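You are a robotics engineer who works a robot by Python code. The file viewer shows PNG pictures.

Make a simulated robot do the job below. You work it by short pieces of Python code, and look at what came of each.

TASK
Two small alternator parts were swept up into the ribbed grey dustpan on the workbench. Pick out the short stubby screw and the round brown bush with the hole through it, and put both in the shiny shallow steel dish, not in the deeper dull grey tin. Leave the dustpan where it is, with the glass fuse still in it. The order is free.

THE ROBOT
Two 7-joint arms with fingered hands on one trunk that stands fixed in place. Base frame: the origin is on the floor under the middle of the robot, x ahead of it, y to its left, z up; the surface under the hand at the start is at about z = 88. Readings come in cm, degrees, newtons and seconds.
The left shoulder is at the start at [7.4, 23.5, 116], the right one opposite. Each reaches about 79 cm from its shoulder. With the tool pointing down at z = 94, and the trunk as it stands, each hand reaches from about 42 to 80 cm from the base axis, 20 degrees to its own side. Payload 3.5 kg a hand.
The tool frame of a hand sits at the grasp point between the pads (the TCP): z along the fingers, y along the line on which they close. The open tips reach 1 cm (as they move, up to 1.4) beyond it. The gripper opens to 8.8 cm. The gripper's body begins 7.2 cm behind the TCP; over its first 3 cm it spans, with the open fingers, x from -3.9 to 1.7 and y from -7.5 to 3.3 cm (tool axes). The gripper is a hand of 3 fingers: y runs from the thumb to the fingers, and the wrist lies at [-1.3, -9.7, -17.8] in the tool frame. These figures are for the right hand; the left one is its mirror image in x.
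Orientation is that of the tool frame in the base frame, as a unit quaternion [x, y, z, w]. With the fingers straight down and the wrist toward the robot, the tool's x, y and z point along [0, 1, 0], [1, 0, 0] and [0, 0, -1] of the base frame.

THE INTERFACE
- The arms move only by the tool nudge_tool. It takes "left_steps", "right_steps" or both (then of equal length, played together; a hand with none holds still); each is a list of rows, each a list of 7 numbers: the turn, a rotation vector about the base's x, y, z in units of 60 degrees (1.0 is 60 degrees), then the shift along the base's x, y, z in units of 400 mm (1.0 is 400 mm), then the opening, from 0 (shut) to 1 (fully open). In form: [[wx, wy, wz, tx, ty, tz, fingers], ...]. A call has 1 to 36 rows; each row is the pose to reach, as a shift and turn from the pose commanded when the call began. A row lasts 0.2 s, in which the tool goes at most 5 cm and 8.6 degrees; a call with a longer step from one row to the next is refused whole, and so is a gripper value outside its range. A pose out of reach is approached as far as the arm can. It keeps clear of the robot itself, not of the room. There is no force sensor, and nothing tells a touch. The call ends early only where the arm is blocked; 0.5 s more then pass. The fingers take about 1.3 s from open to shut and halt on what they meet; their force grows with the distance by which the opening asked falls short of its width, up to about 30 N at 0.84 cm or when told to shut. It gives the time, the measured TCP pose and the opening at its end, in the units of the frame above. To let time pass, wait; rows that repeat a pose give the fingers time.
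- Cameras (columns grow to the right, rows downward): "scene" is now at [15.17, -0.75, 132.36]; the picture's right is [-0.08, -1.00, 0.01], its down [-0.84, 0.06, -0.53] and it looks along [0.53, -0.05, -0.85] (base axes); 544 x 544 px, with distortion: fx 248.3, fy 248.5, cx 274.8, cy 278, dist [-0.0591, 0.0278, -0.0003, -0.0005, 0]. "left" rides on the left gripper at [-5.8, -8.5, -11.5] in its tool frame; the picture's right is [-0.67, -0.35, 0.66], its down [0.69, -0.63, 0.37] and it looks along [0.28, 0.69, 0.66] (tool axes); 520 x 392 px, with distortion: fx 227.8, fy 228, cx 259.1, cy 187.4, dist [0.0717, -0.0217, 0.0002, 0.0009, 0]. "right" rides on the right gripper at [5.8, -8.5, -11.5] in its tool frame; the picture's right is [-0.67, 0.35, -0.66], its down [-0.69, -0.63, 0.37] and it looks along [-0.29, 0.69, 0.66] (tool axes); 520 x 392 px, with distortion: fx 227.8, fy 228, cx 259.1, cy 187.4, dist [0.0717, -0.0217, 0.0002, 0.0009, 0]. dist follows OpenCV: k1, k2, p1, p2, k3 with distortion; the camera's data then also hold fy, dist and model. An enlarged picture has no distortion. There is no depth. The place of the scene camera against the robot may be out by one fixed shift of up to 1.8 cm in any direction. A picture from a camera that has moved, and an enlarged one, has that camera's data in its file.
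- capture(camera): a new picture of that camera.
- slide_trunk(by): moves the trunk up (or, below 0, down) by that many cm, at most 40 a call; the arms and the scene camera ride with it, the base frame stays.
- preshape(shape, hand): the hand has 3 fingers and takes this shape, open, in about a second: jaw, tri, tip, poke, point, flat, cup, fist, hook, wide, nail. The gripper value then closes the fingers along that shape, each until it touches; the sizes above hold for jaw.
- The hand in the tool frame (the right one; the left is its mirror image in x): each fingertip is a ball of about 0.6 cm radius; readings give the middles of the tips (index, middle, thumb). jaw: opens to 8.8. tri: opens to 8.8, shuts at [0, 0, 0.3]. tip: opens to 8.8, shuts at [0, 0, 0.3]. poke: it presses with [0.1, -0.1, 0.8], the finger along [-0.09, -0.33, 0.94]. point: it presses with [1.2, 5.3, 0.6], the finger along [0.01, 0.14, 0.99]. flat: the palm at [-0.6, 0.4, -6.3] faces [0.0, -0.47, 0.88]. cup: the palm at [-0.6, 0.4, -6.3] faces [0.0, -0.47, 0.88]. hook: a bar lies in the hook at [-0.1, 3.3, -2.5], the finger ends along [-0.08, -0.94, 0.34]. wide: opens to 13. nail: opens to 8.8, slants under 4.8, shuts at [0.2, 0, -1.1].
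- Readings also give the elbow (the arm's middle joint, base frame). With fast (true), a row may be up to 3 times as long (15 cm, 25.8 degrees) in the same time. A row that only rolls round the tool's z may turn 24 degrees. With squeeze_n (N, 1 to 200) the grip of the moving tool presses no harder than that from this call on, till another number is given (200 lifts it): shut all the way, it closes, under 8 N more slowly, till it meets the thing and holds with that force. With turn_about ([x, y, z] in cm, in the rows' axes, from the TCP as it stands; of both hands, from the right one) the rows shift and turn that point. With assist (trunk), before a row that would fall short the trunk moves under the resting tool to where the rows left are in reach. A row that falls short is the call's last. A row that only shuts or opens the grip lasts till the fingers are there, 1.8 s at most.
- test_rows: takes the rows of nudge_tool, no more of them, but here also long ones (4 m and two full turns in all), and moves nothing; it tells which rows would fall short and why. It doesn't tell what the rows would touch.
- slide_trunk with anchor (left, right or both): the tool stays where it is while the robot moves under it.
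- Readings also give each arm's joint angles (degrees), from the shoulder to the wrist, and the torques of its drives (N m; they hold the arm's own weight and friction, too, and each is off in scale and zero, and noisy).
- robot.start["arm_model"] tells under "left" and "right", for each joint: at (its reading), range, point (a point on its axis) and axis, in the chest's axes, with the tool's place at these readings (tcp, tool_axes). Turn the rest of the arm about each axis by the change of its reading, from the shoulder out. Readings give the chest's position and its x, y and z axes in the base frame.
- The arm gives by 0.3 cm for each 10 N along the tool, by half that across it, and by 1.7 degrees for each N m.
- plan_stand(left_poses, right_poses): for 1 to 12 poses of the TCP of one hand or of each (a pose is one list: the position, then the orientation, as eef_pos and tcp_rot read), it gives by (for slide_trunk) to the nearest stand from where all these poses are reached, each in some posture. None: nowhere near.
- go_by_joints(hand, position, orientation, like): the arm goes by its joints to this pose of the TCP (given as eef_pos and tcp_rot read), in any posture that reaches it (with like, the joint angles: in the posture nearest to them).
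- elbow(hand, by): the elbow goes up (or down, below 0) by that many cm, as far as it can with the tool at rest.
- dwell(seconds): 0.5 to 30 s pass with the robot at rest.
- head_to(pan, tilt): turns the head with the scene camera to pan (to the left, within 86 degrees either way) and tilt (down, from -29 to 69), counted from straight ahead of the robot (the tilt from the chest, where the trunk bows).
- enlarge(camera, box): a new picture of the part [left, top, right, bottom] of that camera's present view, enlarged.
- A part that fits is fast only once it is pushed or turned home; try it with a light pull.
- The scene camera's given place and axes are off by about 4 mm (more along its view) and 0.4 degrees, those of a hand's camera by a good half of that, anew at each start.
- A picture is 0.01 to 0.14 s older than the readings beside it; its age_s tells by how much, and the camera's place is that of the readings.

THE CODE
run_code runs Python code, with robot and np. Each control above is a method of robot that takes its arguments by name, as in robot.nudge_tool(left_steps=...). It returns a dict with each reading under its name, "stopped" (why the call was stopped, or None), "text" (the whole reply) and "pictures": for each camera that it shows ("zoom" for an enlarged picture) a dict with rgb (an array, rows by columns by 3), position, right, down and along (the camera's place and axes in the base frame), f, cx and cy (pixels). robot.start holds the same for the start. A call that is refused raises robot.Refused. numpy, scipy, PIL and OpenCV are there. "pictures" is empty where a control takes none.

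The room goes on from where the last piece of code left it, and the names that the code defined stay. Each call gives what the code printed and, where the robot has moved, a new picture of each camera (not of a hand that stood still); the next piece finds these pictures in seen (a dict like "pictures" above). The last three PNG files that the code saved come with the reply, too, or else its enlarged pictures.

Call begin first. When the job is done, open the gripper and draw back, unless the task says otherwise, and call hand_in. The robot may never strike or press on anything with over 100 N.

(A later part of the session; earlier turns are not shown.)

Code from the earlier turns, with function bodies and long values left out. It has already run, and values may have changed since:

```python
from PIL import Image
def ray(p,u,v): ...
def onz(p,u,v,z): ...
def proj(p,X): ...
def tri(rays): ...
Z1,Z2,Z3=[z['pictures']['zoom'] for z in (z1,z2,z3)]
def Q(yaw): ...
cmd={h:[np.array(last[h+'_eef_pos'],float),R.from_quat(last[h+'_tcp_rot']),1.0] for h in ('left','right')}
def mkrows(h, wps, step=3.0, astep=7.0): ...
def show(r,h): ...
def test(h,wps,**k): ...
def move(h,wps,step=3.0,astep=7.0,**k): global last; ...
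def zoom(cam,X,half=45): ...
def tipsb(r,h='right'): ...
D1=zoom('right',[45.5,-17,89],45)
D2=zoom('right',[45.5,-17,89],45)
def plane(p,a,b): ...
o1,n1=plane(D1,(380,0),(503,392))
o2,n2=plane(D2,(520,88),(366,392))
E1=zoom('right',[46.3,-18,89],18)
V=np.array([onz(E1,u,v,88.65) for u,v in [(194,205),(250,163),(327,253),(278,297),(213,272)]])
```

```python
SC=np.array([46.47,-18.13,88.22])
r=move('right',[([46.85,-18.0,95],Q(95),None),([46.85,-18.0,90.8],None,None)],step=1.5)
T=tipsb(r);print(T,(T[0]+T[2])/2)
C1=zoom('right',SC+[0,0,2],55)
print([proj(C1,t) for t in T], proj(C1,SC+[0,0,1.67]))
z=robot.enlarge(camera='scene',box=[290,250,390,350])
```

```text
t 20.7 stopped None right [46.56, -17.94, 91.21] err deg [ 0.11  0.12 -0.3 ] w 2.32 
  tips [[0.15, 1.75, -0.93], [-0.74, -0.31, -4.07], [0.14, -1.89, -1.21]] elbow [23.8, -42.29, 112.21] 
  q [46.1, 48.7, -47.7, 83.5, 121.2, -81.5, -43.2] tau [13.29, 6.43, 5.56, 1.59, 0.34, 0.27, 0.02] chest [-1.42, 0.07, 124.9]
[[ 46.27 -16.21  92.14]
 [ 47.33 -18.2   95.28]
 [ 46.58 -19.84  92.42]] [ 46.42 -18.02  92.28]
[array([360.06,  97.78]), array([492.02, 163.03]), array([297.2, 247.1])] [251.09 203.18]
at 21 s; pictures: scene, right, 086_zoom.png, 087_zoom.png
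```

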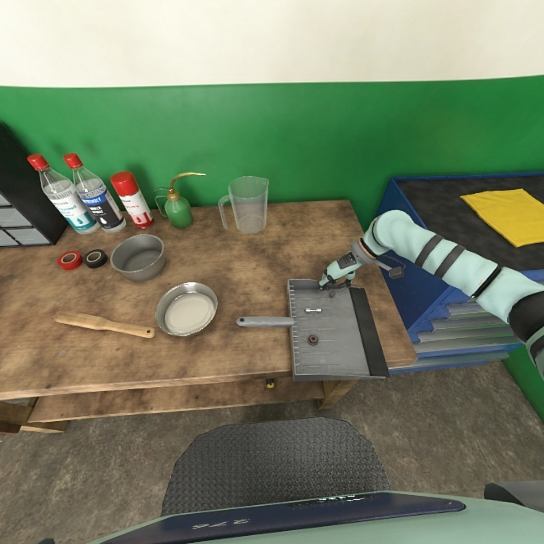

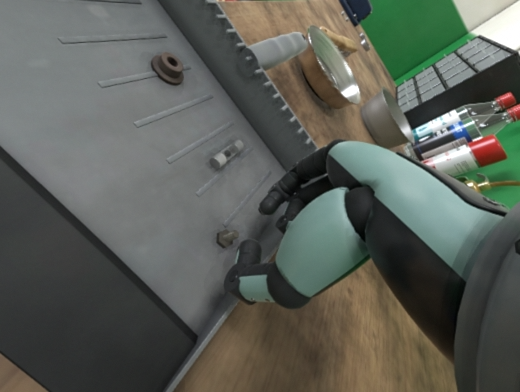

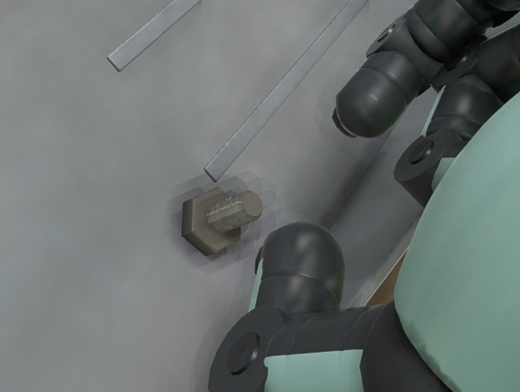

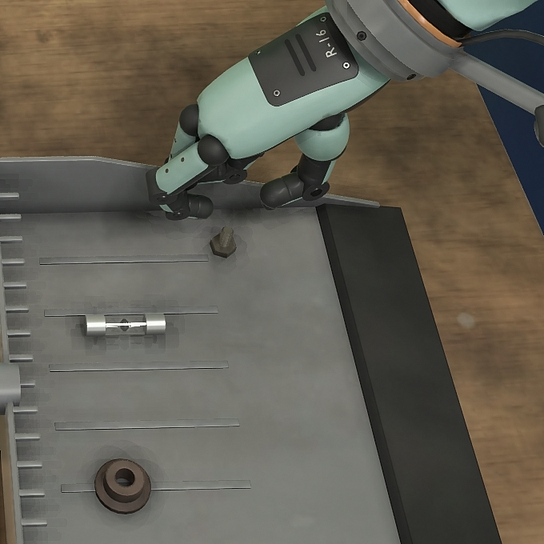

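```python
r=move('right',[([46.87,-18.08,88.0],None,None)],step=0.7)
T=tipsb(r);print(T,(T[0]+T[2])/2)
C1=zoom('right',SC+[0,0,1],40)
print([proj(C1,t) for t in T], proj(C1,SC+[0,0,1.67]))
z=robot.enlarge(camera='scene',box=[300,262,364,326])
```

```text
t 22.1 stopped None right [46.63, -17.92, 88.42] err deg [ 0.11  0.12 -0.3 ] w 2.32 
  tips [[0.15, 1.75, -0.93], [-0.74, -0.31, -4.07], [0.14, -1.89, -1.21]] elbow [23.8, -41.34, 110.51] 
  q [44.3, 46.1, -47.9, 79.8, 119.1, -80.0, -46.8] tau [12.67, 6.38, 5.47, 1.77, 0.27, 0.31, 0.05] chest [-1.41, 0.08, 124.9]
[[ 46.34 -16.19  89.35]
 [ 47.4  -18.18  92.49]
 [ 46.65 -19.82  89.63]] [ 46.49 -18.    89.49]
[array([319.33,  92.08]), array([501.59, 184.94]), array([232.75, 300.6 ])] [295.63 183.99]
at 22 s; pictures: scene, right, 091_zoom.png, 092_zoom.png
```

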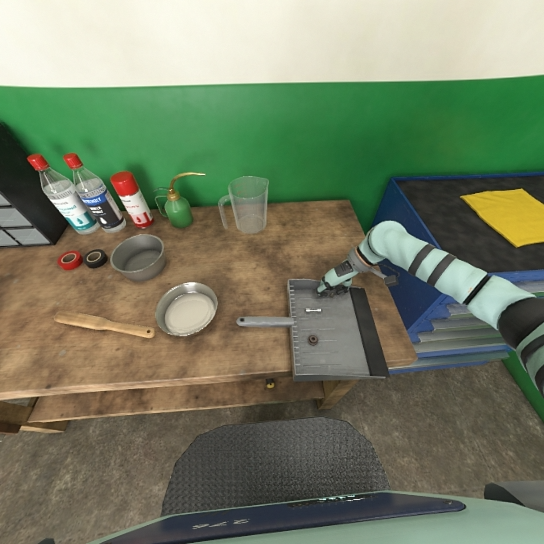

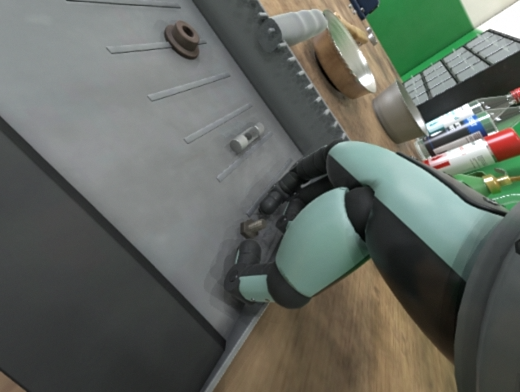

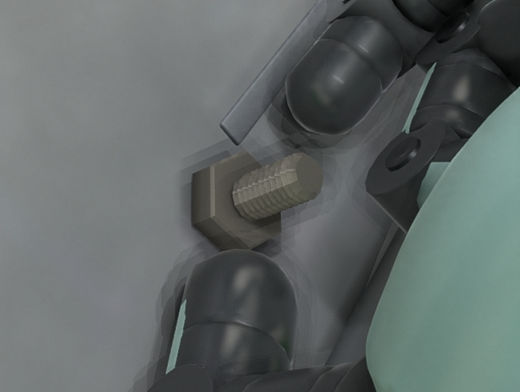

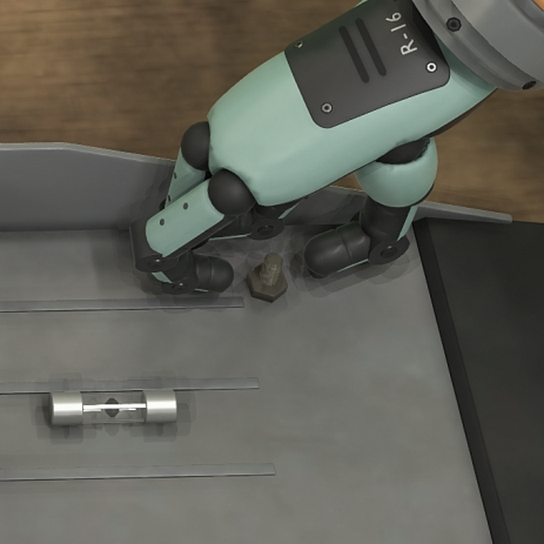

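```python
r=move('right',[([46.87,-18.15,87.3],None,None)],step=0.35)
T=tipsb(r);print(T,(T[0]+T[2])/2)
C1=zoom('right',SC+[0,0,1],40)
r=move('right',[(None,None,0.0)],squeeze_n=5)
T=tipsb(r);print(T,(T[0]+T[2])/2)
C2=zoom('right',SC+[0,0,1],40)
z=robot.enlarge(camera='scene',box=[300,262,364,326])
```

```text
t 23.0 stopped None right [46.59, -17.99, 87.96] err deg [ 0.23  0.01 -0.3 ] w 2.4 
  tips [[0.29, 1.74, -1.11], [-0.74, -0.31, -4.07], [0.08, -1.78, -1.23]] elbow [23.61, -41.18, 110.48] 
  q [44.0, 45.5, -47.8, 78.6, 119.0, -79.8, -47.9] tau [10.77, 5.6, 3.75, 0.81, -0.06, -0.27, -0.08] chest [-1.33, 0.15, 125.04]
[[ 46.16 -16.28  89.08]
 [ 47.35 -18.25  92.03]
 [ 46.66 -19.78  89.18]] [ 46.41 -18.03  89.13]
t 23.7 stopped None right [46.6, -18.04, 87.95] err deg [ 0.11  0.   -0.3 ] w 1.51 
  tips [[0.11, 1.14, -1.09], [-0.74, -0.31, -4.07], [0.26, -1.34, -1.14]] elbow [23.66, -41.2, 110.55] 
  q [44.1, 45.5, -47.8, 78.6, 118.9, -79.9, -47.9] tau [10.37, 5.51, 3.8, 0.71, -0.11, 0.07, -0.04] chest [-1.33, 0.12, 125.03]
[[ 46.4  -16.92  89.04]
 [ 47.36 -18.3   92.02]
 [ 46.45 -19.4   89.09]] [ 46.42 -18.16  89.06]
at 24 s; pictures: scene, right, 096_zoom.png, 099_zoom.png, 100_zoom.png
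```

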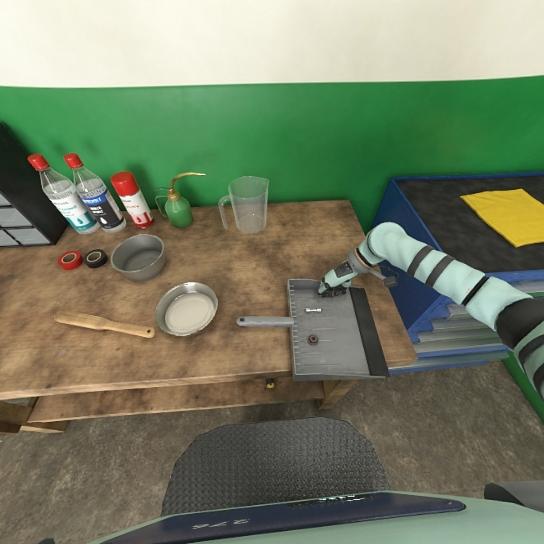

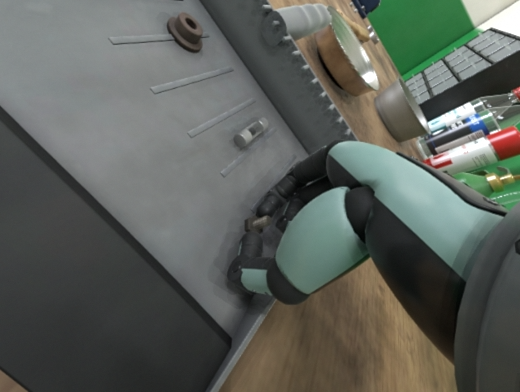

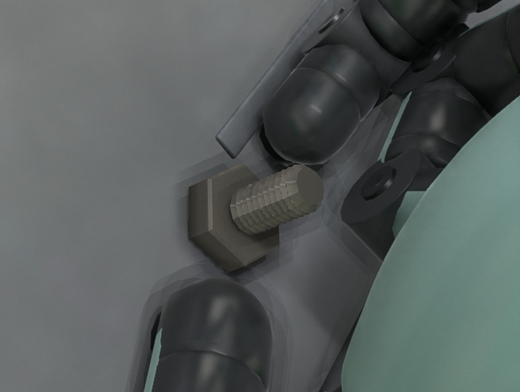

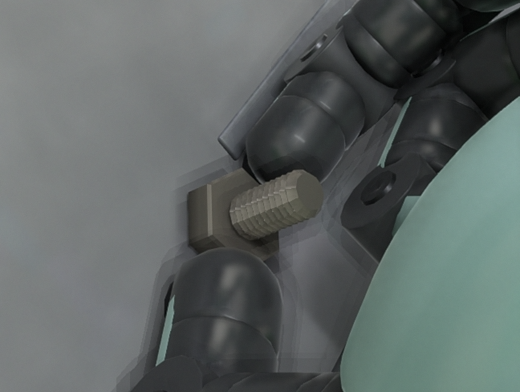

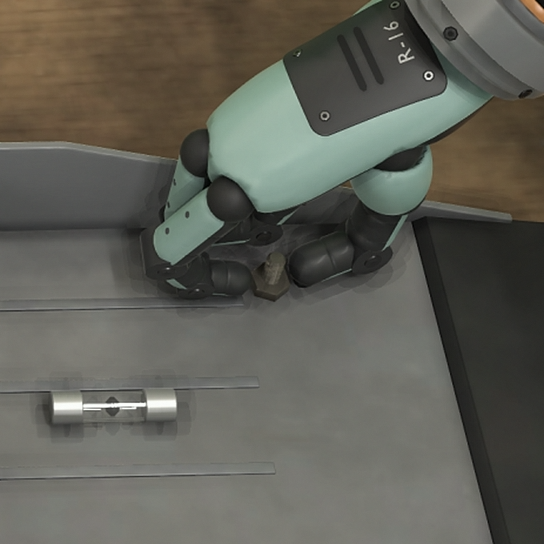

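```python
r=move('right',[(None,None,0.0),(None,None,0.0),(None,None,0.0)],squeeze_n=5)
r=move('right',[([46.87,-18.15,89.7],None,None)],step=0.6)
T=tipsb(r);print(T,(T[0]+T[2])/2)
C2=zoom('right',(T[0]+T[2])/2,40)
z=robot.enlarge(camera='scene',box=[300,255,364,319])
```

```text
t 24.8 stopped None right [46.71, -18.19, 87.84] err deg [ 0.11  0.   -0.3 ] w 0.45 
  tips [[0.33, 0.5, -1.21], [-0.75, -0.3, -4.64], [0.17, -0.86, -1.38]] elbow [23.66, -41.17, 110.56] 
  q [44.0, 45.5, -47.8, 78.6, 118.8, -79.8, -47.9] tau [11.32, 5.9, 4.41, 1.01, 0.04, 0.01, -0.05] chest [-1.29, 0.11, 125.03]
t 26.0 stopped None right [46.73, -18.08, 89.95] err deg [ 0.   0.  -0.3] w 0.04 
  tips [[0.49, 0.32, -1.2], [-0.72, -0.14, -4.84], [0.18, -0.68, -1.33]] elbow [23.78, -41.78, 111.67] 
  q [45.3, 47.5, -47.6, 81.8, 120.2, -81.0, -44.7] tau [13.1, 6.06, 5.39, 1.34, 0.38, 0.23, -0.05] chest [-1.46, 0.06, 125.07]
[[ 46.22 -17.8   91.15]
 [ 47.46 -18.16  94.79]
 [ 46.61 -18.77  91.28]] [ 46.41 -18.29  91.22]
at 26 s; pictures: scene, right, 105_zoom.png, 106_zoom.png
```

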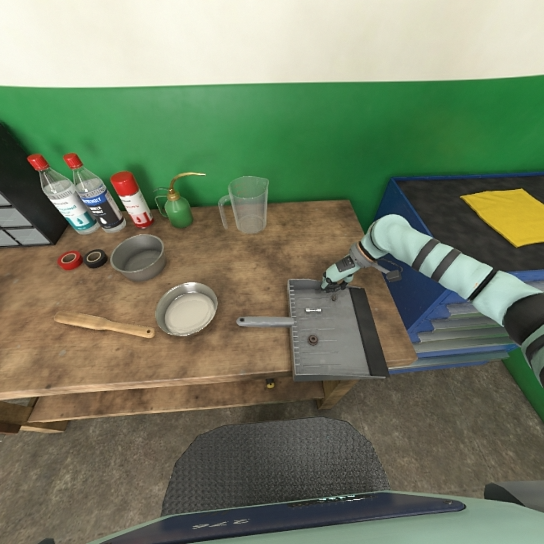

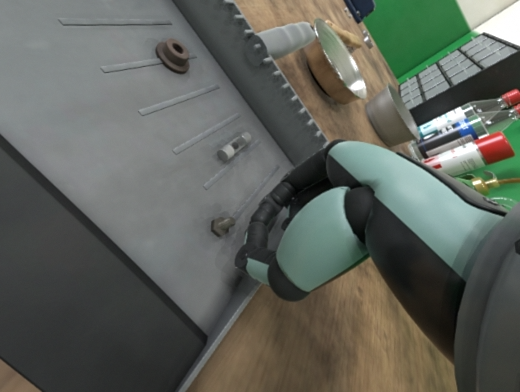

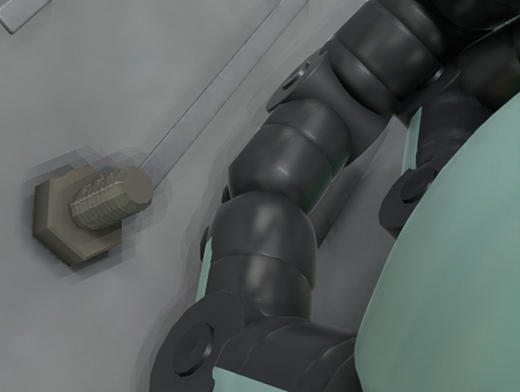

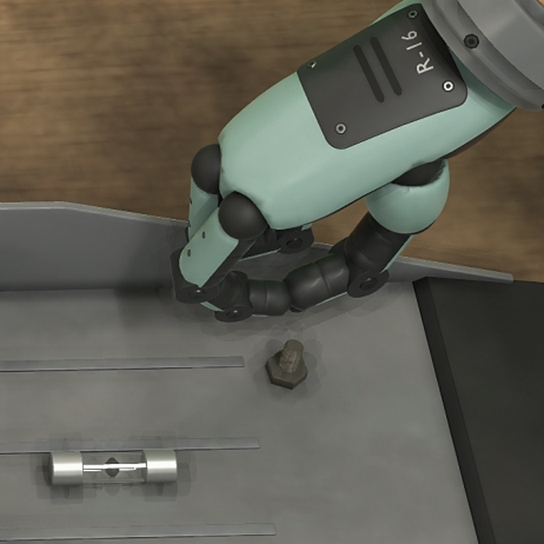

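```python
import os,glob
print(sorted(glob.glob('*zoom*'))[-8:])
im=Image.open('099_zoom.png'); print(im.info)
ims=[Image.open(f).convert('RGB') for f in ('096_zoom.png','099_zoom.png','100_zoom.png')]
ims[2].crop((180,200,400,340)).resize((1100,700),Image.LANCZOS).point(lambda v:min(255,int(255*(v/255)**0.6))).save('a.png')
ims[1].crop((130,50,400,380)).resize((810,990),Image.LANCZOS).point(lambda v:min(255,int(255*(v/255)**0.6))).save('b.png')
```

```text
[]
Traceback (most recent call last):
  File "code20", line 4, in <module>
    im=Image.open('099_zoom.png'); print(im.info)
FileNotFoundError: [Errno 2] No such file or directory: '099_zoom.png'
at 26 s; pictures: none, as the robot has not moved
```

```python
def up(p,box,name,s=4,g=0.6):
    im=Image.fromarray(np.array(p['rgb']).astype(np.uint8)).crop(box)
    im.resize((im.width*s,im.height*s),Image.LANCZOS).point(lambda v:min(255,int(255*(v/255)**g))).save(name)
ZS=z['pictures']['zoom']
print('screwtop rel',tri([ray(C2,138,186),ray(ZS,294,345)]), onz(C2,138,186,89.89), onz(ZS,294,345,89.89))
print('rib6 end',onz(C2,6,30,88.25),onz(ZS,259,444,88.25),tri([ray(C2,6,30),ray(ZS,259,444)]))
r=move('right',[([46.2,-18.4,90.2],None,None),(None,None,0.24),(None,None,None),(None,None,None)],squeeze_n=200)
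T=tipsb(r);print(T,(T[0]+T[2])/2)
F1=zoom('right',(T[0]+T[2])/2-[0.3,0,1.2],40)
p=robot.capture(camera='scene')['pictures']['scene']; print(proj(p,[45.5,-18.5,90]))
F2=robot.enlarge(camera='scene',box=[311,268,359,316])['pictures']['zoom']
up(F2,(100,130,440,400),'a.png',3)
up(F1,(80,20,440,392),'b.png',3)
```

```text
screwtop rel (array([ 44.86, -19.17,  90.46]), [0.31662381196391826, 0.3166238119638972]) [ 45.36 -18.56  89.89] [ 44.85 -19.39  89.89]
rib6 end [ 42.88 -17.15  88.25] [ 42.38 -18.05  88.25] (array([ 42.5 , -17.79,  88.76]), [0.38253452658499537, 0.38253452658499326])
t 27.5 stopped None right [46.1, -18.42, 90.42] err deg [ 0.11  0.12 -0.3 ] w 2.09 
  tips [[0.13, 1.6, -1.09], [-0.72, -0.35, -4.01], [0.2, -1.73, -1.06]] elbow [23.41, -42.7, 111.98] 
  q [44.7, 49.1, -47.3, 84.2, 120.6, -81.0, -43.8] tau [12.82, 6.08, 5.58, 1.35, 0.34, 0.26, 0.0] chest [-1.46, 0.06, 125.07]
[[ 45.84 -16.84  91.51]
 [ 46.85 -18.72  94.43]
 [ 46.04 -20.16  91.48]] [ 45.94 -18.5   91.5 ]
[331.   293.66]
at 28 s; pictures: scene, right, a.png, b.png
```

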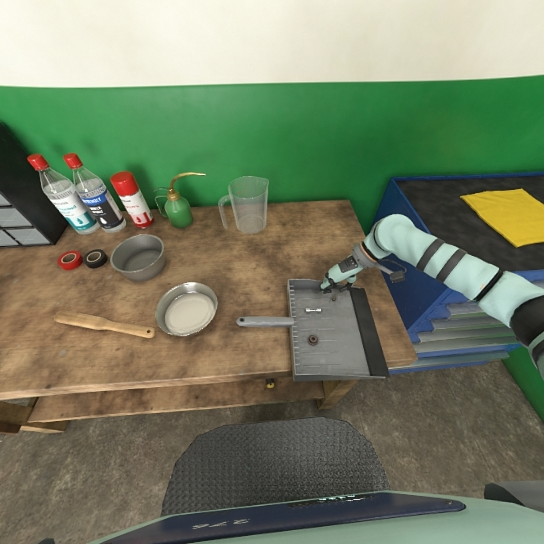

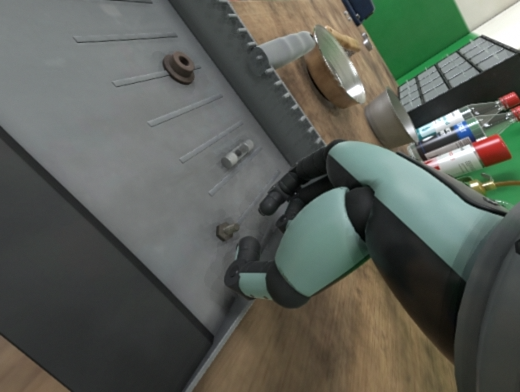

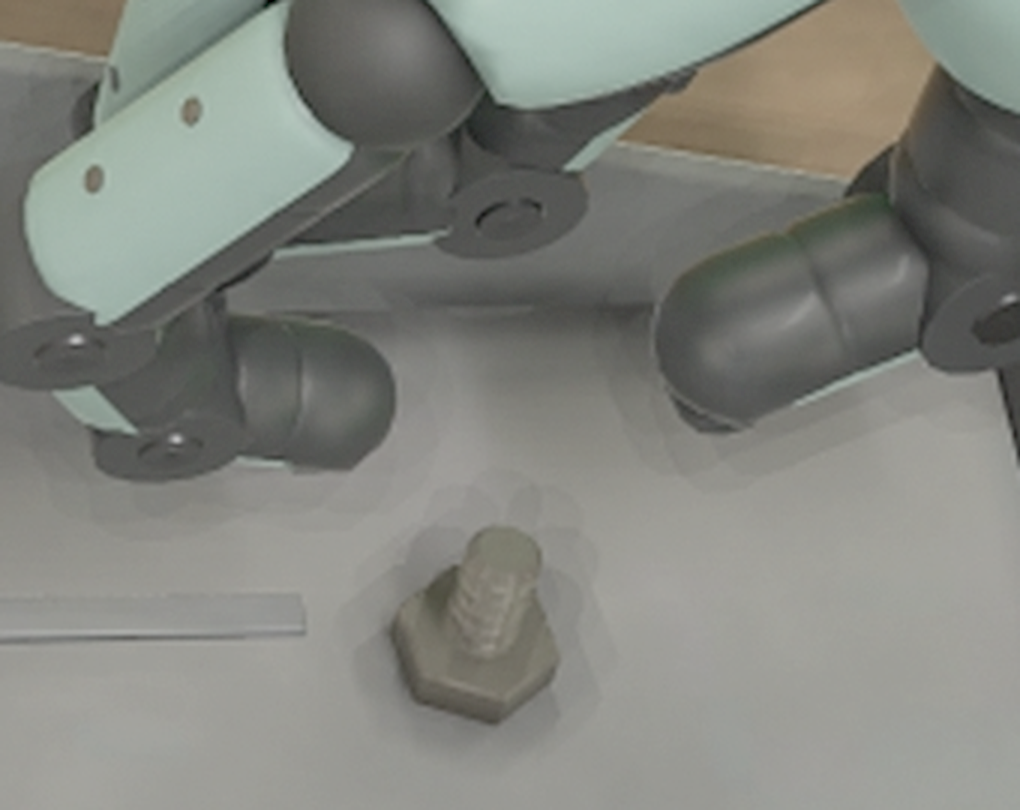

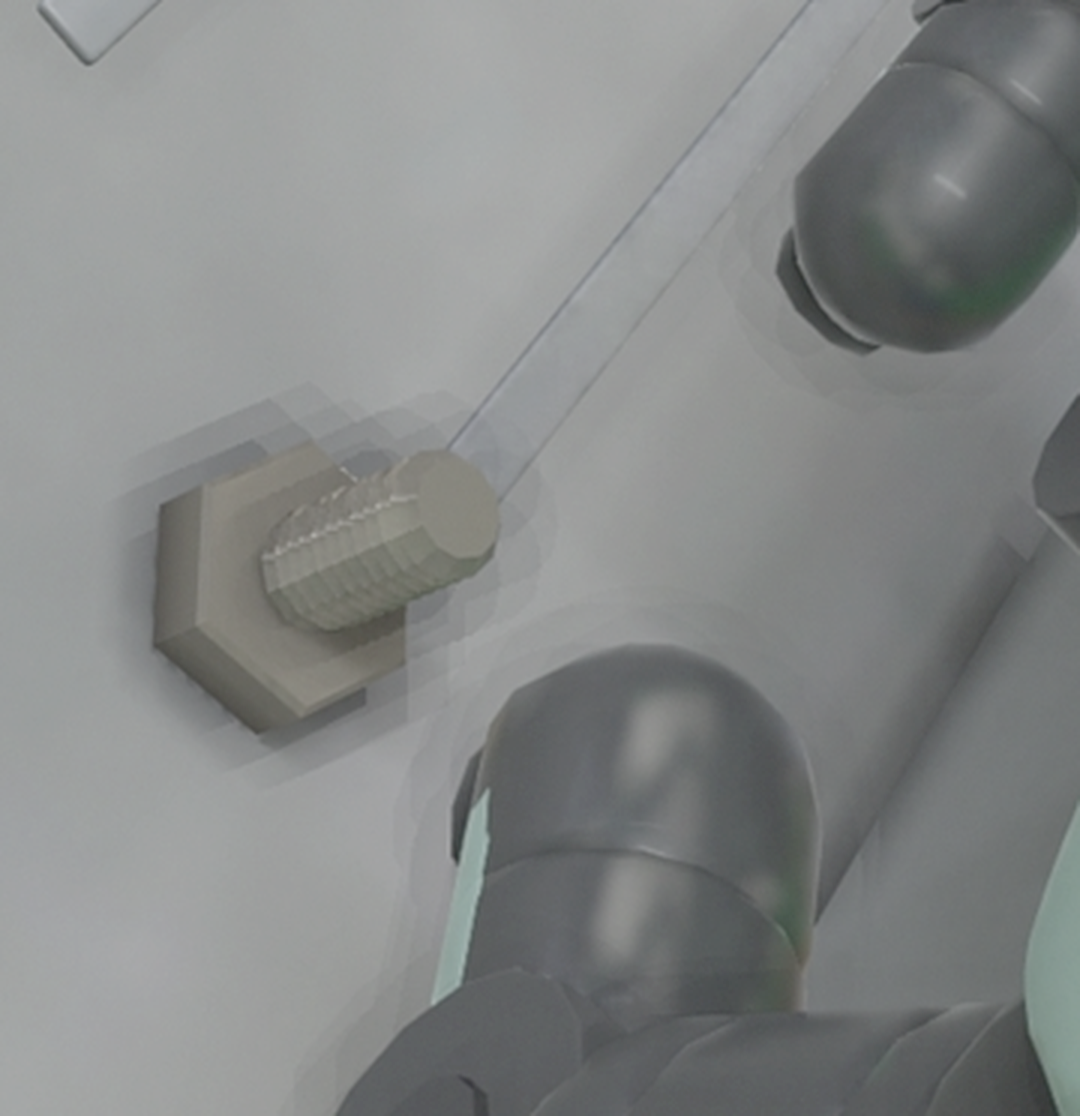

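```python
fa=lambda u,v:((u+.5)/3-.5+100,(v+.5)/3-.5+130)
fb=lambda u,v:((u+.5)/3-.5+80,(v+.5)/3-.5+20)
st=onz(F1,*fb(457,505),89.89); print('screw top',st)
o,d=ray(F2,*fa(505,552)); sh=(st-o)-d*((st-o)@d); print('scene shift',sh)
F2s=dict(F2); F2s['position']=F2['position']+sh
print('rib7 end via scene',onz(F2s,*fa(304,615),88.25))
for n,a,b,t in (('index',(322,392),(930,217),T[0]),('thumb',(738,342),(648,815),T[2])):
    X,e=tri([ray(F2s,*fa(*a)),ray(F1,*fb(*b))]); print(n,X,e,'reading',t,'diff',X-t, 'proj',(proj(F1,t)-[80,20])*3,(proj(F2s,t)-[100,130])*3)
    print(' radius', (135 if n=='index' else 170)/3/F1['f']*((X-F1['position'])@F1['along']))
V=np.array([onz(F1,*fb(u,v),88.63) for u,v in [(205,485),(310,443),(405,660),(300,715),(195,625)]]); print(V)
print('centre',(V[0]+V[2])/2,(V[1]+V[3])/2)
for a,b in ((0,1),(2,3),(3,4),(4,0)): d=V[b]-V[a]; print(np.degrees(np.arctan2(d[1],d[0]))%60,end=' ')
print('base vertex',[onz(F1,*fb(153,645),zz) for zz in (88.2,88.25,88.3)])
```

```text
screw top [ 45.34 -18.45  89.89]
scene shift [ 0.5   0.92 -0.  ]
rib7 end via scene [ 45.92 -17.29  88.25]
index [ 45.76 -16.77  91.7 ] [0.029354475361196446, 0.029354475361181073] reading [ 45.84 -16.84  91.51] diff [-0.08  0.07  0.19] proj [900.65 249.07] [322.57 390.86]
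 radius 0.6196640775147465
thumb [ 46.06 -20.08  91.59] [0.047317523016276265, 0.04731752301627486] reading [ 46.04 -20.16  91.48] diff [0.02 0.08 0.11] proj [605.27 827.68] [743.09 343.99]
 radius 0.6680789193651601
[[ 44.68 -18.5   88.63]
 [ 44.98 -17.91  88.63]
 [ 46.02 -18.38  88.63]
 [ 45.74 -19.01  88.63]
 [ 45.06 -19.07  88.63]]
centre [ 45.35 -18.44  88.63] [ 45.36 -18.46  88.63]
3.8446063714455505 5.581061027246676 5.1339588475748315 3.2967608571608054 base vertex [array([ 45.08, -19.04,  88.2 ]), array([ 45.07, -19.07,  88.25]), array([ 45.05, -19.1 ,  88.3 ])]
at 28 s; pictures: none, as the robot has not moved
```

```python
r=move('right',[([45.6,-19.5,97],None,None)],step=2)
for shp in ('tri','jaw'):
    r=robot.preshape(shape=shp,hand='right'); cmd['right'][2]=1.0; print(shp,r['right_fingertips'])
    for g in (0.25,0.1,0.0):
        r=move('right',[(None,None,g)],squeeze_n=5)
        if g==0.1:
            T=tipsb(r)
            G1=zoom('right',T.mean(0)+[0,0,1],60); G2=zoom('scene',T.mean(0)+[-0.5,-0.9,2],28)
            a=np.zeros((544,1064,3),np.uint8); a[:392,:520]=G1['rgb']; a[:,520:]=G2['rgb']
            Image.fromarray(a).point(lambda v:min(255,int(255*(v/255)**0.7))).save(shp+'.png')
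```

```text
t 28.7 stopped None right [45.52, -19.59, 97.37] err deg [ 0.   0.  -0.3] w 2.09 
  tips [[0.13, 1.6, -1.09], [-0.72, -0.35, -4.01], [0.2, -1.73, -1.06]] elbow [23.35, -44.88, 115.38] 
  q [48.5, 56.4, -45.6, 92.1, 127.2, -85.0, -36.6] tau [12.95, 6.06, 5.84, 0.86, 0.38, 0.22, -0.03] chest [-1.48, 0.05, 125.07]
tri [[0.57, 4.99, 0.22], [-0.76, 4.45, 0.48], [0.15, -4.84, 0.11]]
t 31.8 stopped None right [45.53, -19.58, 97.32] err deg [ 0.11  0.12 -0.3 ] w 2.25 
  tips [[0.65, 1.66, 0.31], [-0.78, 1.7, 0.33], [0.0, -1.65, 0.2]] elbow [23.33, -44.66, 115.35] 
  q [48.5, 56.3, -45.7, 92.0, 127.2, -85.0, -36.7] tau [12.49, 6.72, 6.02, 0.97, 0.31, 0.3, 0.0] chest [-1.47, 0.05, 125.07]
t 32.9 stopped None right [45.53, -19.58, 97.32] err deg [ 0.11  0.12 -0.3 ] w 0.98 
  tips [[0.68, 0.9, 0.26], [-0.76, 1.05, 0.34], [0.02, -1.1, 0.25]] elbow [23.33, -44.66, 115.35] 
  q [48.5, 56.3, -45.7, 92.0, 127.2, -85.0, -36.7] tau [12.75, 6.6, 5.96, 0.98, 0.34, 0.28, 0.0] chest [-1.47, 0.05, 125.07]
t 33.8 stopped None right [45.53, -19.58, 97.32] err deg [ 0.11  0.12 -0.3 ] w 0.01 
  tips [[0.72, 0.31, 0.4], [-0.71, 0.28, 0.24], [0.08, -0.44, 0.19]] elbow [23.33, -44.66, 115.35] 
  q [48.5, 56.3, -45.7, 92.0, 127.2, -85.0, -36.6] tau [12.59, 6.65, 5.88, 0.99, 0.35, 0.27, -0.01] chest [-1.47, 0.05, 125.07]
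jaw [[0.59, 4.73, 0.23], [-0.97, 4.69, 0.4], [0.0, -4.76, 0.17]]
t 36.3 stopped None right [45.53, -19.58, 97.32] err deg [ 0.11  0.12 -0.3 ] w 2.18 
  tips [[0.49, 1.73, 0.36], [-0.89, 1.72, 0.31], [0.02, -1.8, 0.32]] elbow [23.33, -44.66, 115.35] 
  q [48.5, 56.3, -45.7, 92.0, 127.2, -85.0, -36.7] tau [12.61, 6.6, 6.0, 0.96, 0.3, 0.3, -0.01] chest [-1.47, 0.05, 125.07]
t 37.4 stopped None right [45.53, -19.58, 97.32] err deg [ 0.11  0.12 -0.3 ] w 0.87 
  tips [[0.49, 0.97, 0.3], [-0.93, 1.0, 0.28], [-0.02, -0.99, 0.19]] elbow [23.33, -44.66, 115.35] 
  q [48.5, 56.3, -45.7, 92.0, 127.2, -85.0, -36.7] tau [12.64, 6.73, 5.91, 1.05, 0.33, 0.29, 0.03] chest [-1.47, 0.05, 125.07]
t 38.3 stopped None right [45.53, -19.58, 97.32] err deg [ 0.11  0.12 -0.3 ] w 0.01 
  tips [[0.49, 0.06, 0.32], [-0.95, 0.37, 0.27], [0.05, -0.56, 0.24]] elbow [23.33, -44.66, 115.35] 
  q [48.5, 56.3, -45.7, 92.0, 127.2, -85.0, -36.7] tau [12.55, 6.72, 5.82, 0.95, 0.3, 0.29, 0.03] chest [-1.47, 0.05, 125.07]
at 38 s; pictures: scene, right, tri.png, jaw.png
```

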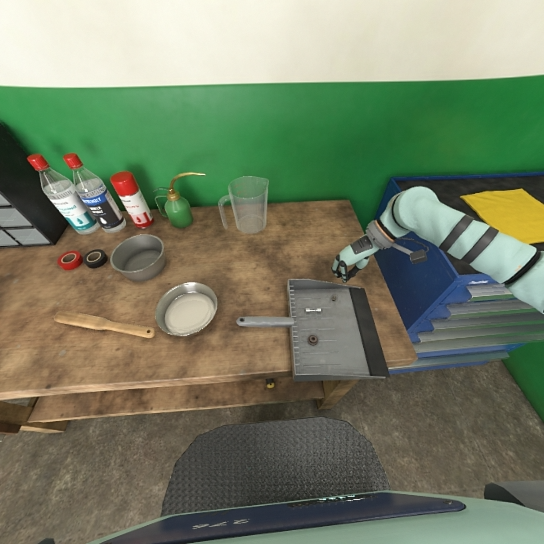

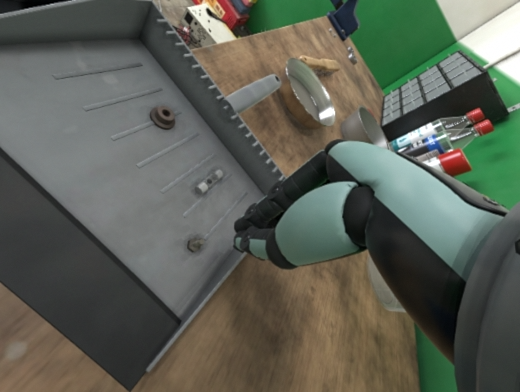

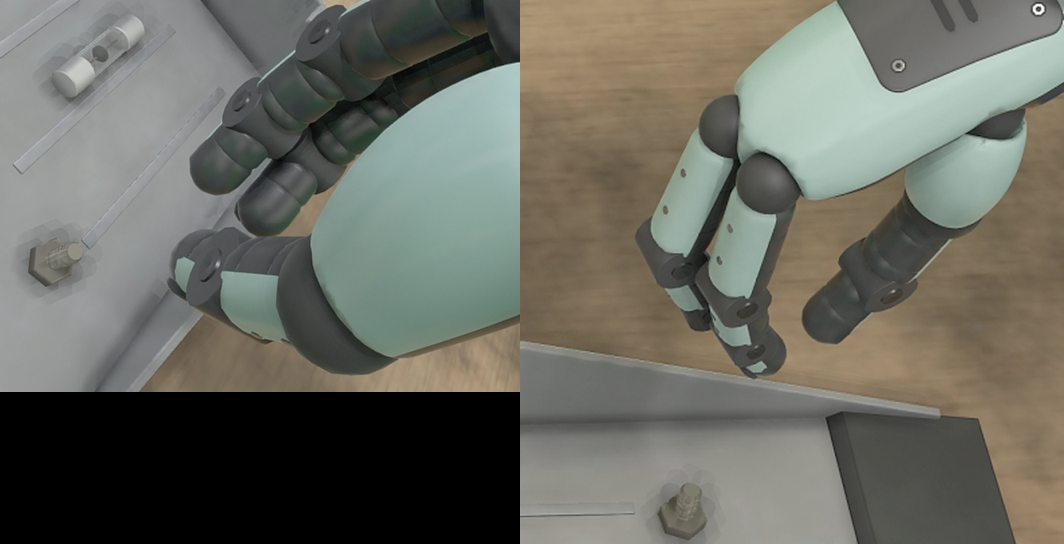

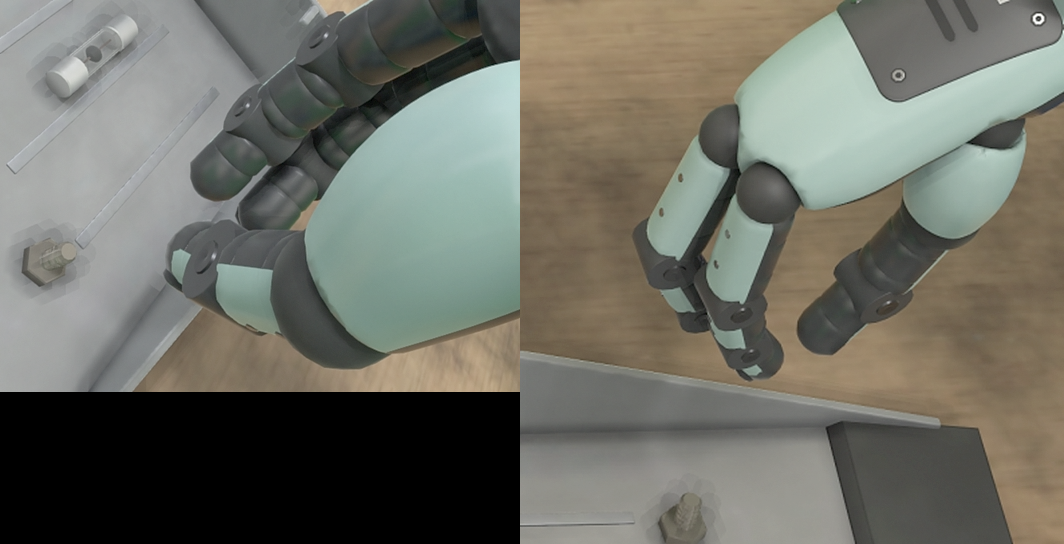

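```python
r=robot.preshape(shape='tri',hand='right'); cmd['right'][2]=1.0
r=move('right',[(None,None,0.22)],squeeze_n=200)
SC=np.array([45.35,-18.45,88.22])
r=move('right',[([45.5,-18.6,93],None,None),([45.5,-18.6,91.2],None,None)],step=1.2)
T=tipsb(r);print(T,((T[0]+T[1])/2+T[2])/2)
def both(X,name,h1=45,h2=24):
    G1=zoom('right',X,h1); G2=zoom('scene',np.array(X)+[-0.5,-0.9,0.5],h2)
    G2=dict(G2); G2['position']=G2['position']+sh
    a=np.zeros((544,1064,3),np.uint8); a[:392,:520]=G1['rgb']; a[:,520:]=G2['rgb']
    Image.fromarray(a).point(lambda v:min(255,int(255*(v/255)**0.7))).save(name+'.png')
    return G1,G2
G1,G2=both(SC+[0,0,1.8],'a')
print('screw top expected',proj(G1,SC+[0,0,1.67]),proj(G2,SC+[0,0,1.67])+[520,0])
```

```text
t 40.8 stopped None right [45.53, -19.58, 97.32] err deg [ 0.11  0.12 -0.3 ] w 1.86 
  tips [[0.73, 1.59, 0.29], [-0.67, 1.54, 0.36], [0.05, -1.51, 0.21]] elbow [23.33, -44.66, 115.35] 
  q [48.5, 56.3, -45.7, 92.0, 127.2, -85.0, -36.7] tau [12.55, 6.68, 5.95, 1.06, 0.32, 0.29, 0.01] chest [-1.47, 0.05, 125.07]
t 42.4 stopped None right [45.27, -18.59, 91.52] err deg [ 0.11  0.12 -0.07] w 1.85 
  tips [[0.73, 1.59, 0.29], [-0.65, 1.53, 0.31], [0.01, -1.6, 0.27]] elbow [22.74, -43.55, 112.17] 
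  q [44.2, 51.0, -46.9, 87.7, 120.8, -81.0, -41.9] tau [12.03, 6.27, 5.49, 1.72, 0.29, 0.34, 0.05] chest [-1.46, 0.05, 125.07]
[[ 44.41 -17.07  91.23]
 [ 45.79 -17.01  91.21]
 [ 45.4  -20.18  91.25]] [ 45.25 -18.61  91.24]
screw top expected [256.75 201.12] [787.75 290.67]
at 42 s; pictures: scene, right, a.png
```

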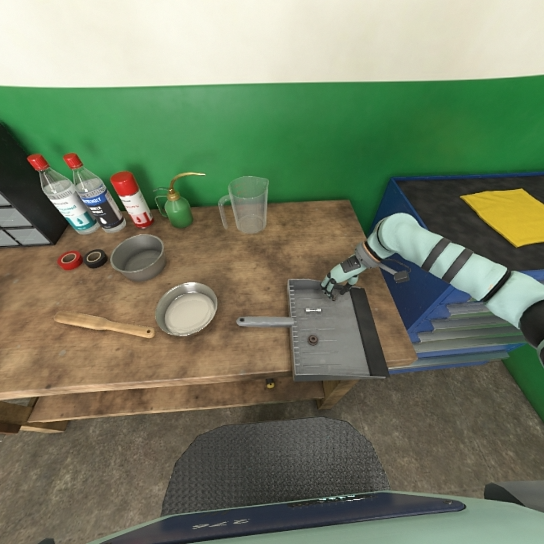

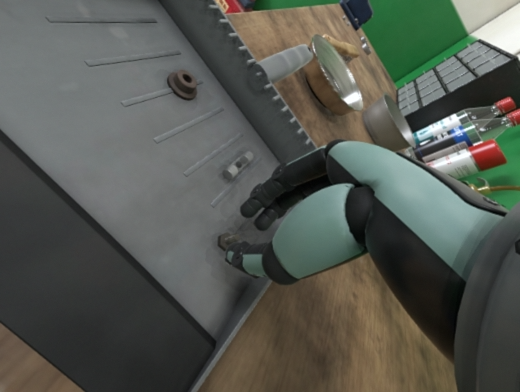

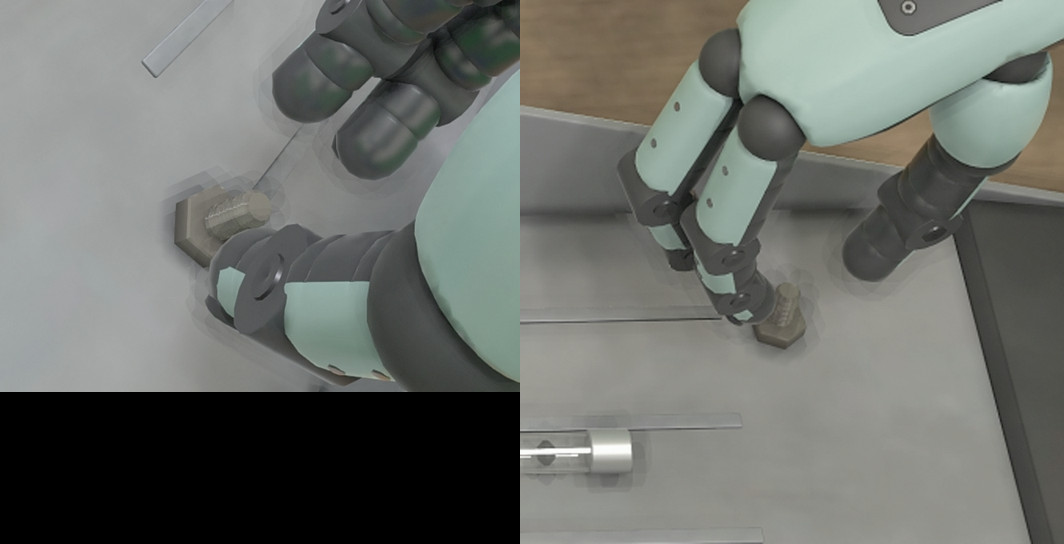

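```python
r=move('right',[([45.55,-18.62,89.25],None,None)],step=0.6)
T=tipsb(r);print(T,((T[0]+T[1])/2+T[2])/2)
G1,G2=both(SC+[0,0,1.3],'a',35,20)
r=move('right',[(None,None,0.0),(None,None,0.0),(None,None,0.0)],squeeze_n=3)
T=tipsb(r);print(T,((T[0]+T[1])/2+T[2])/2)
G1,G2=both(SC+[0,0,1.3],'b',35,20)
```

```text
t 43.4 stopped None right [45.33, -18.49, 89.48] err deg [ 0.11  0.12 -0.3 ] w 1.85 
  tips [[0.73, 1.59, 0.29], [-0.65, 1.53, 0.31], [0.01, -1.6, 0.27]] elbow [22.55, -42.83, 111.43] 
  q [42.9, 49.2, -47.0, 84.9, 119.6, -80.1, -44.6] tau [12.35, 6.62, 5.59, 1.85, 0.28, 0.34, 0.01] chest [-1.47, 0.06, 125.07]
[[ 44.47 -16.96  89.19]
 [ 45.85 -16.91  89.17]
 [ 45.45 -20.08  89.21]] [ 45.31 -18.51  89.2 ]
t 44.8 stopped None right [45.35, -18.62, 89.68] err deg [ 0.11  0.12 -0.3 ] w 0.19 
  tips [[0.68, 0.45, 0.36], [-0.71, 0.77, 0.33], [0.0, -0.71, 0.19]] elbow [22.64, -42.78, 111.34] 
  q [42.9, 49.3, -47.0, 85.0, 119.6, -80.1, -44.6] tau [11.42, 6.14, 5.02, 1.23, 0.17, 0.16, -0.02] chest [-1.49, 0.06, 125.07]
[[ 44.63 -18.23  89.32]
 [ 45.99 -17.79  89.35]
 [ 45.41 -19.33  89.49]] [ 45.36 -18.67  89.41]
at 45 s; pictures: scene, right, a.png, b.png
```

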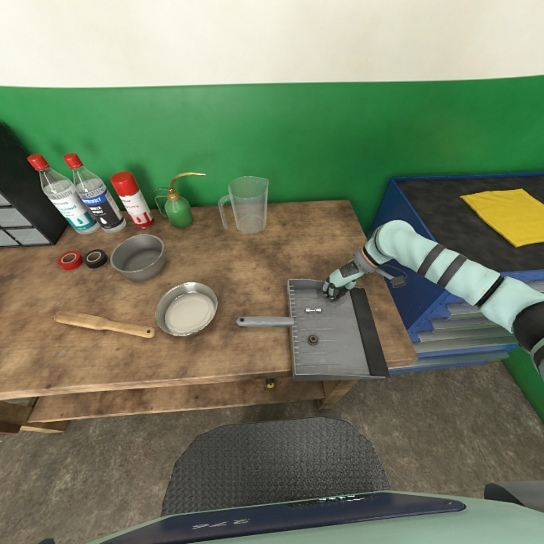

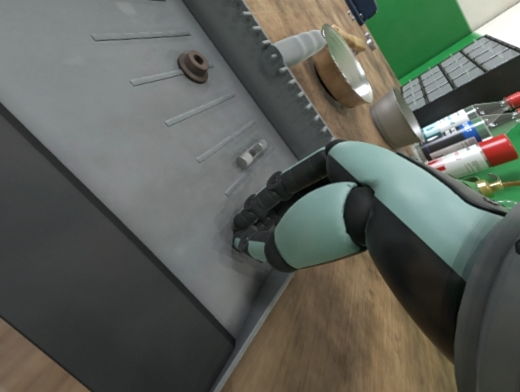

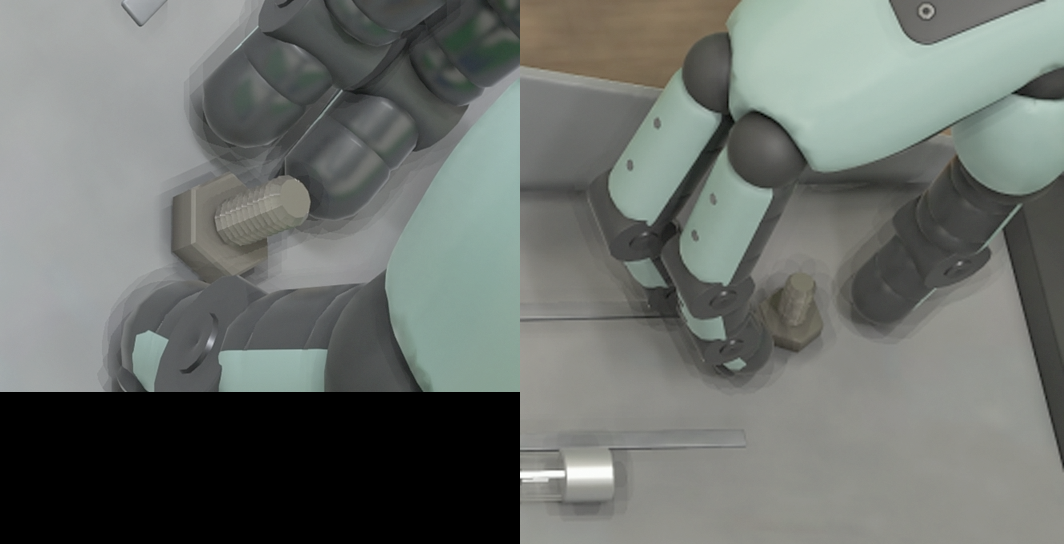

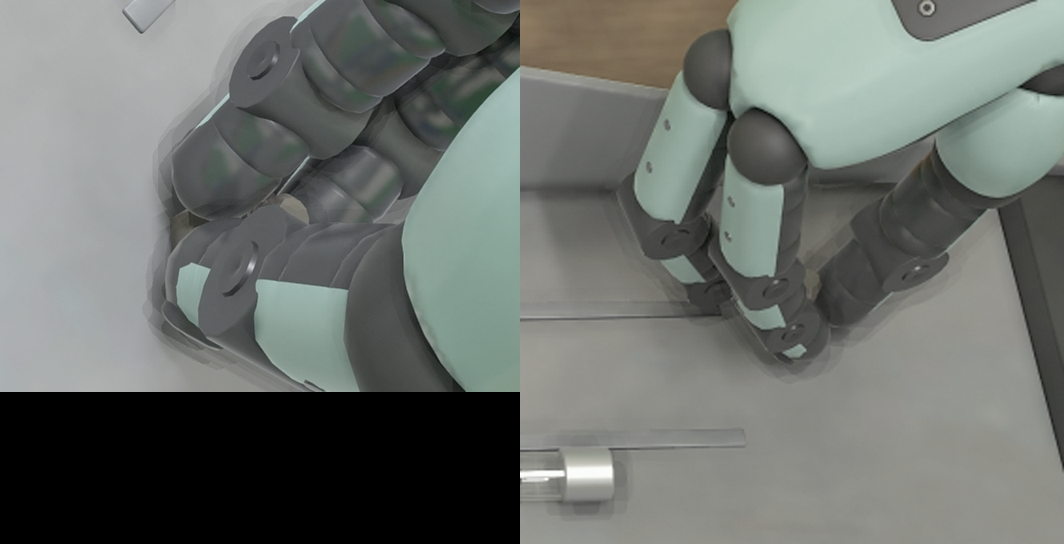

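```python
r=move('right',[([45.55,-18.62,91.4],None,None)],step=0.55)
T=tipsb(r);print(T,((T[0]+T[1])/2+T[2])/2)
G1,G2=both(SC+[0,0,2.5],'a',40,24)
```

```text
t 46.2 stopped None right [45.25, -18.53, 91.75] err deg [ 0.11  0.12 -0.07] w 0.19 
  tips [[0.65, 0.28, 0.33], [-0.74, 0.71, 0.32], [0.01, -0.55, 0.21]] elbow [23.04, -43.23, 112.23] 
  q [44.5, 51.0, -46.8, 87.4, 121.1, -81.3, -41.8] tau [12.18, 7.01, 5.86, 1.34, 0.34, 0.34, -0.01] chest [-1.47, 0.06, 125.07]
[[ 44.58 -18.31  91.42]
 [ 45.93 -17.76  91.43]
 [ 45.29 -19.08  91.54]] [ 45.27 -18.56  91.48]
at 46 s; pictures: scene, right, a.png
```

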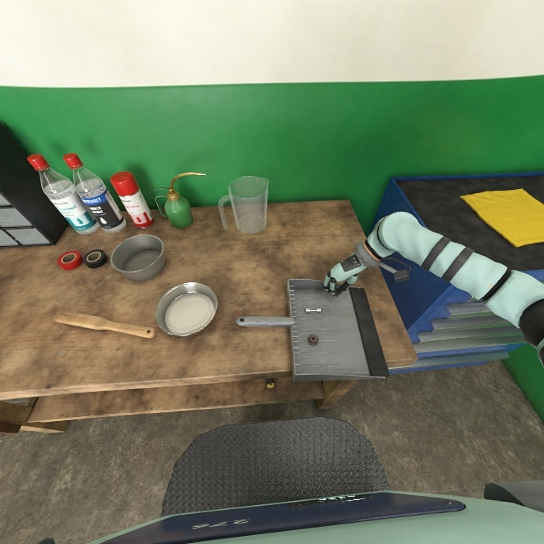

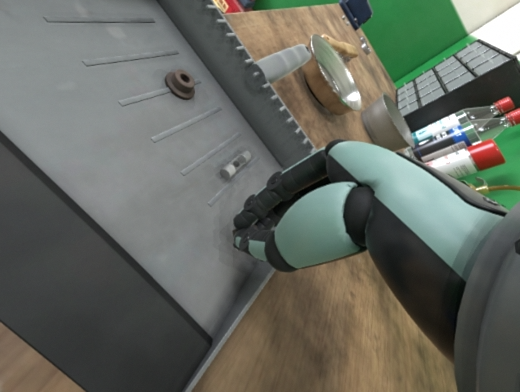

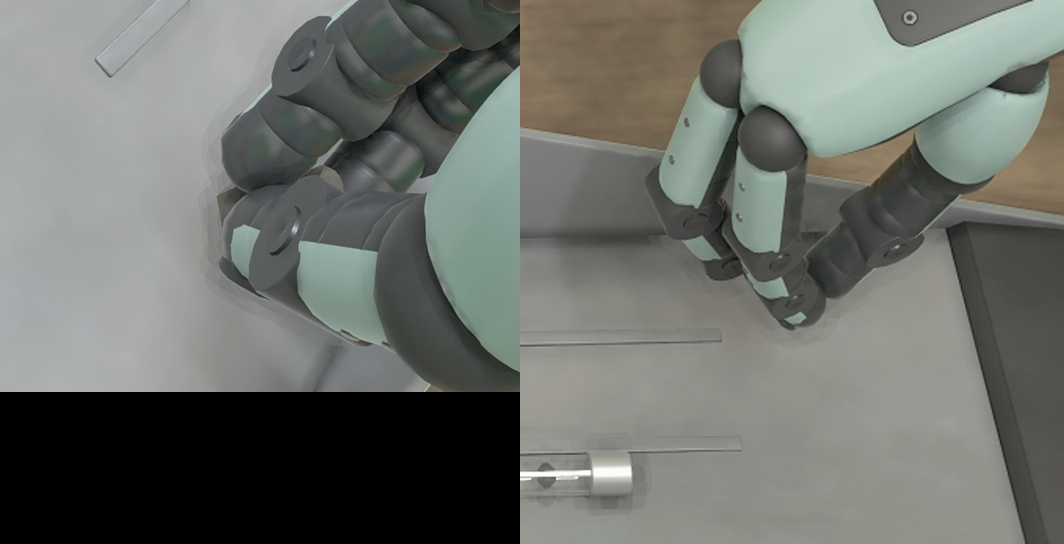

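```python
def fitc(P):
    P=np.array(P)[:,:2];A=np.c_[2*P,np.ones(len(P))];s=np.linalg.lstsq(A,(P**2).sum(1),rcond=None)[0]
    rr=np.sqrt(s[2]+s[0]**2+s[1]**2);return s[:2],rr,np.abs(np.linalg.norm(P-s[:2],axis=1)-rr).max()
Z3s=dict(Z3);Z3s['position']=Z3['position']+sh
rim=[(228,385),(260,310),(330,265),(400,253),(470,277),(503,335),(330,481),(260,455)]
flo=[(275,400),(310,335),(395,297),(470,315),(300,458)]
print(fitc([onz(Z3s,*p,88.2) for p in flo]))
for zz in (90.5,91,91.5): print(zz,fitc([onz(Z3s,*p,zz) for p in rim]))
way=[([45.55,-18.62,97.5],None,None),([44.5,18.0,97.5],Q(70),None)]
rows,_=mkrows('right',way+[([44.5,18,89],None,None)],step=2.0)
t=robot.test_rows(right_steps=rows)['text']; print(t)
if t.startswith('every'):
    r=move('right',way,step=1.8)
    T=tipsb(r);print(T)
    G1,G2=both(T.mean(0),'a',40,30)
```

```text
(array([44.29, 19.27]), np.float64(6.349022068231973), np.float64(0.03656420574557373))
90.5 (array([44.56, 19.63]), np.float64(7.695719190051631), np.float64(0.1319562332206532))
91 (array([44.22, 19.4 ]), np.float64(7.603796822680345), np.float64(0.13038006742604313))
91.5 (array([43.87, 19.17]), np.float64(7.511874455308485), np.float64(0.1288039016318887))
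every row is in reach
right fingertips at the last pose, as now bent (base frame): [[43.7, 18.6, 89.0], [45.2, 18.5, 89.0], [44.1, 17.5, 89.1]]
t 51.8 stopped None right [44.33, 17.81, 97.69] err deg [-0.25 -0.07  0.19] w 0.19 
  tips [[0.58, 0.25, 0.22], [-0.7, 0.61, 0.19], [0.01, -0.55, 0.21]] elbow [31.91, -18.81, 115.3] 
  q [71.5, 7.4, -63.7, 73.8, 79.3, -67.0, 23.9] tau [13.48, 1.64, 5.48, 1.71, 0.02, 0.43, -0.02] chest [-1.33, 0.26, 124.95]
[[43.87 18.24 97.47]
 [45.2  18.15 97.5 ]
 [44.13 17.3  97.48]]
at 52 s; pictures: scene, right, a.png
```

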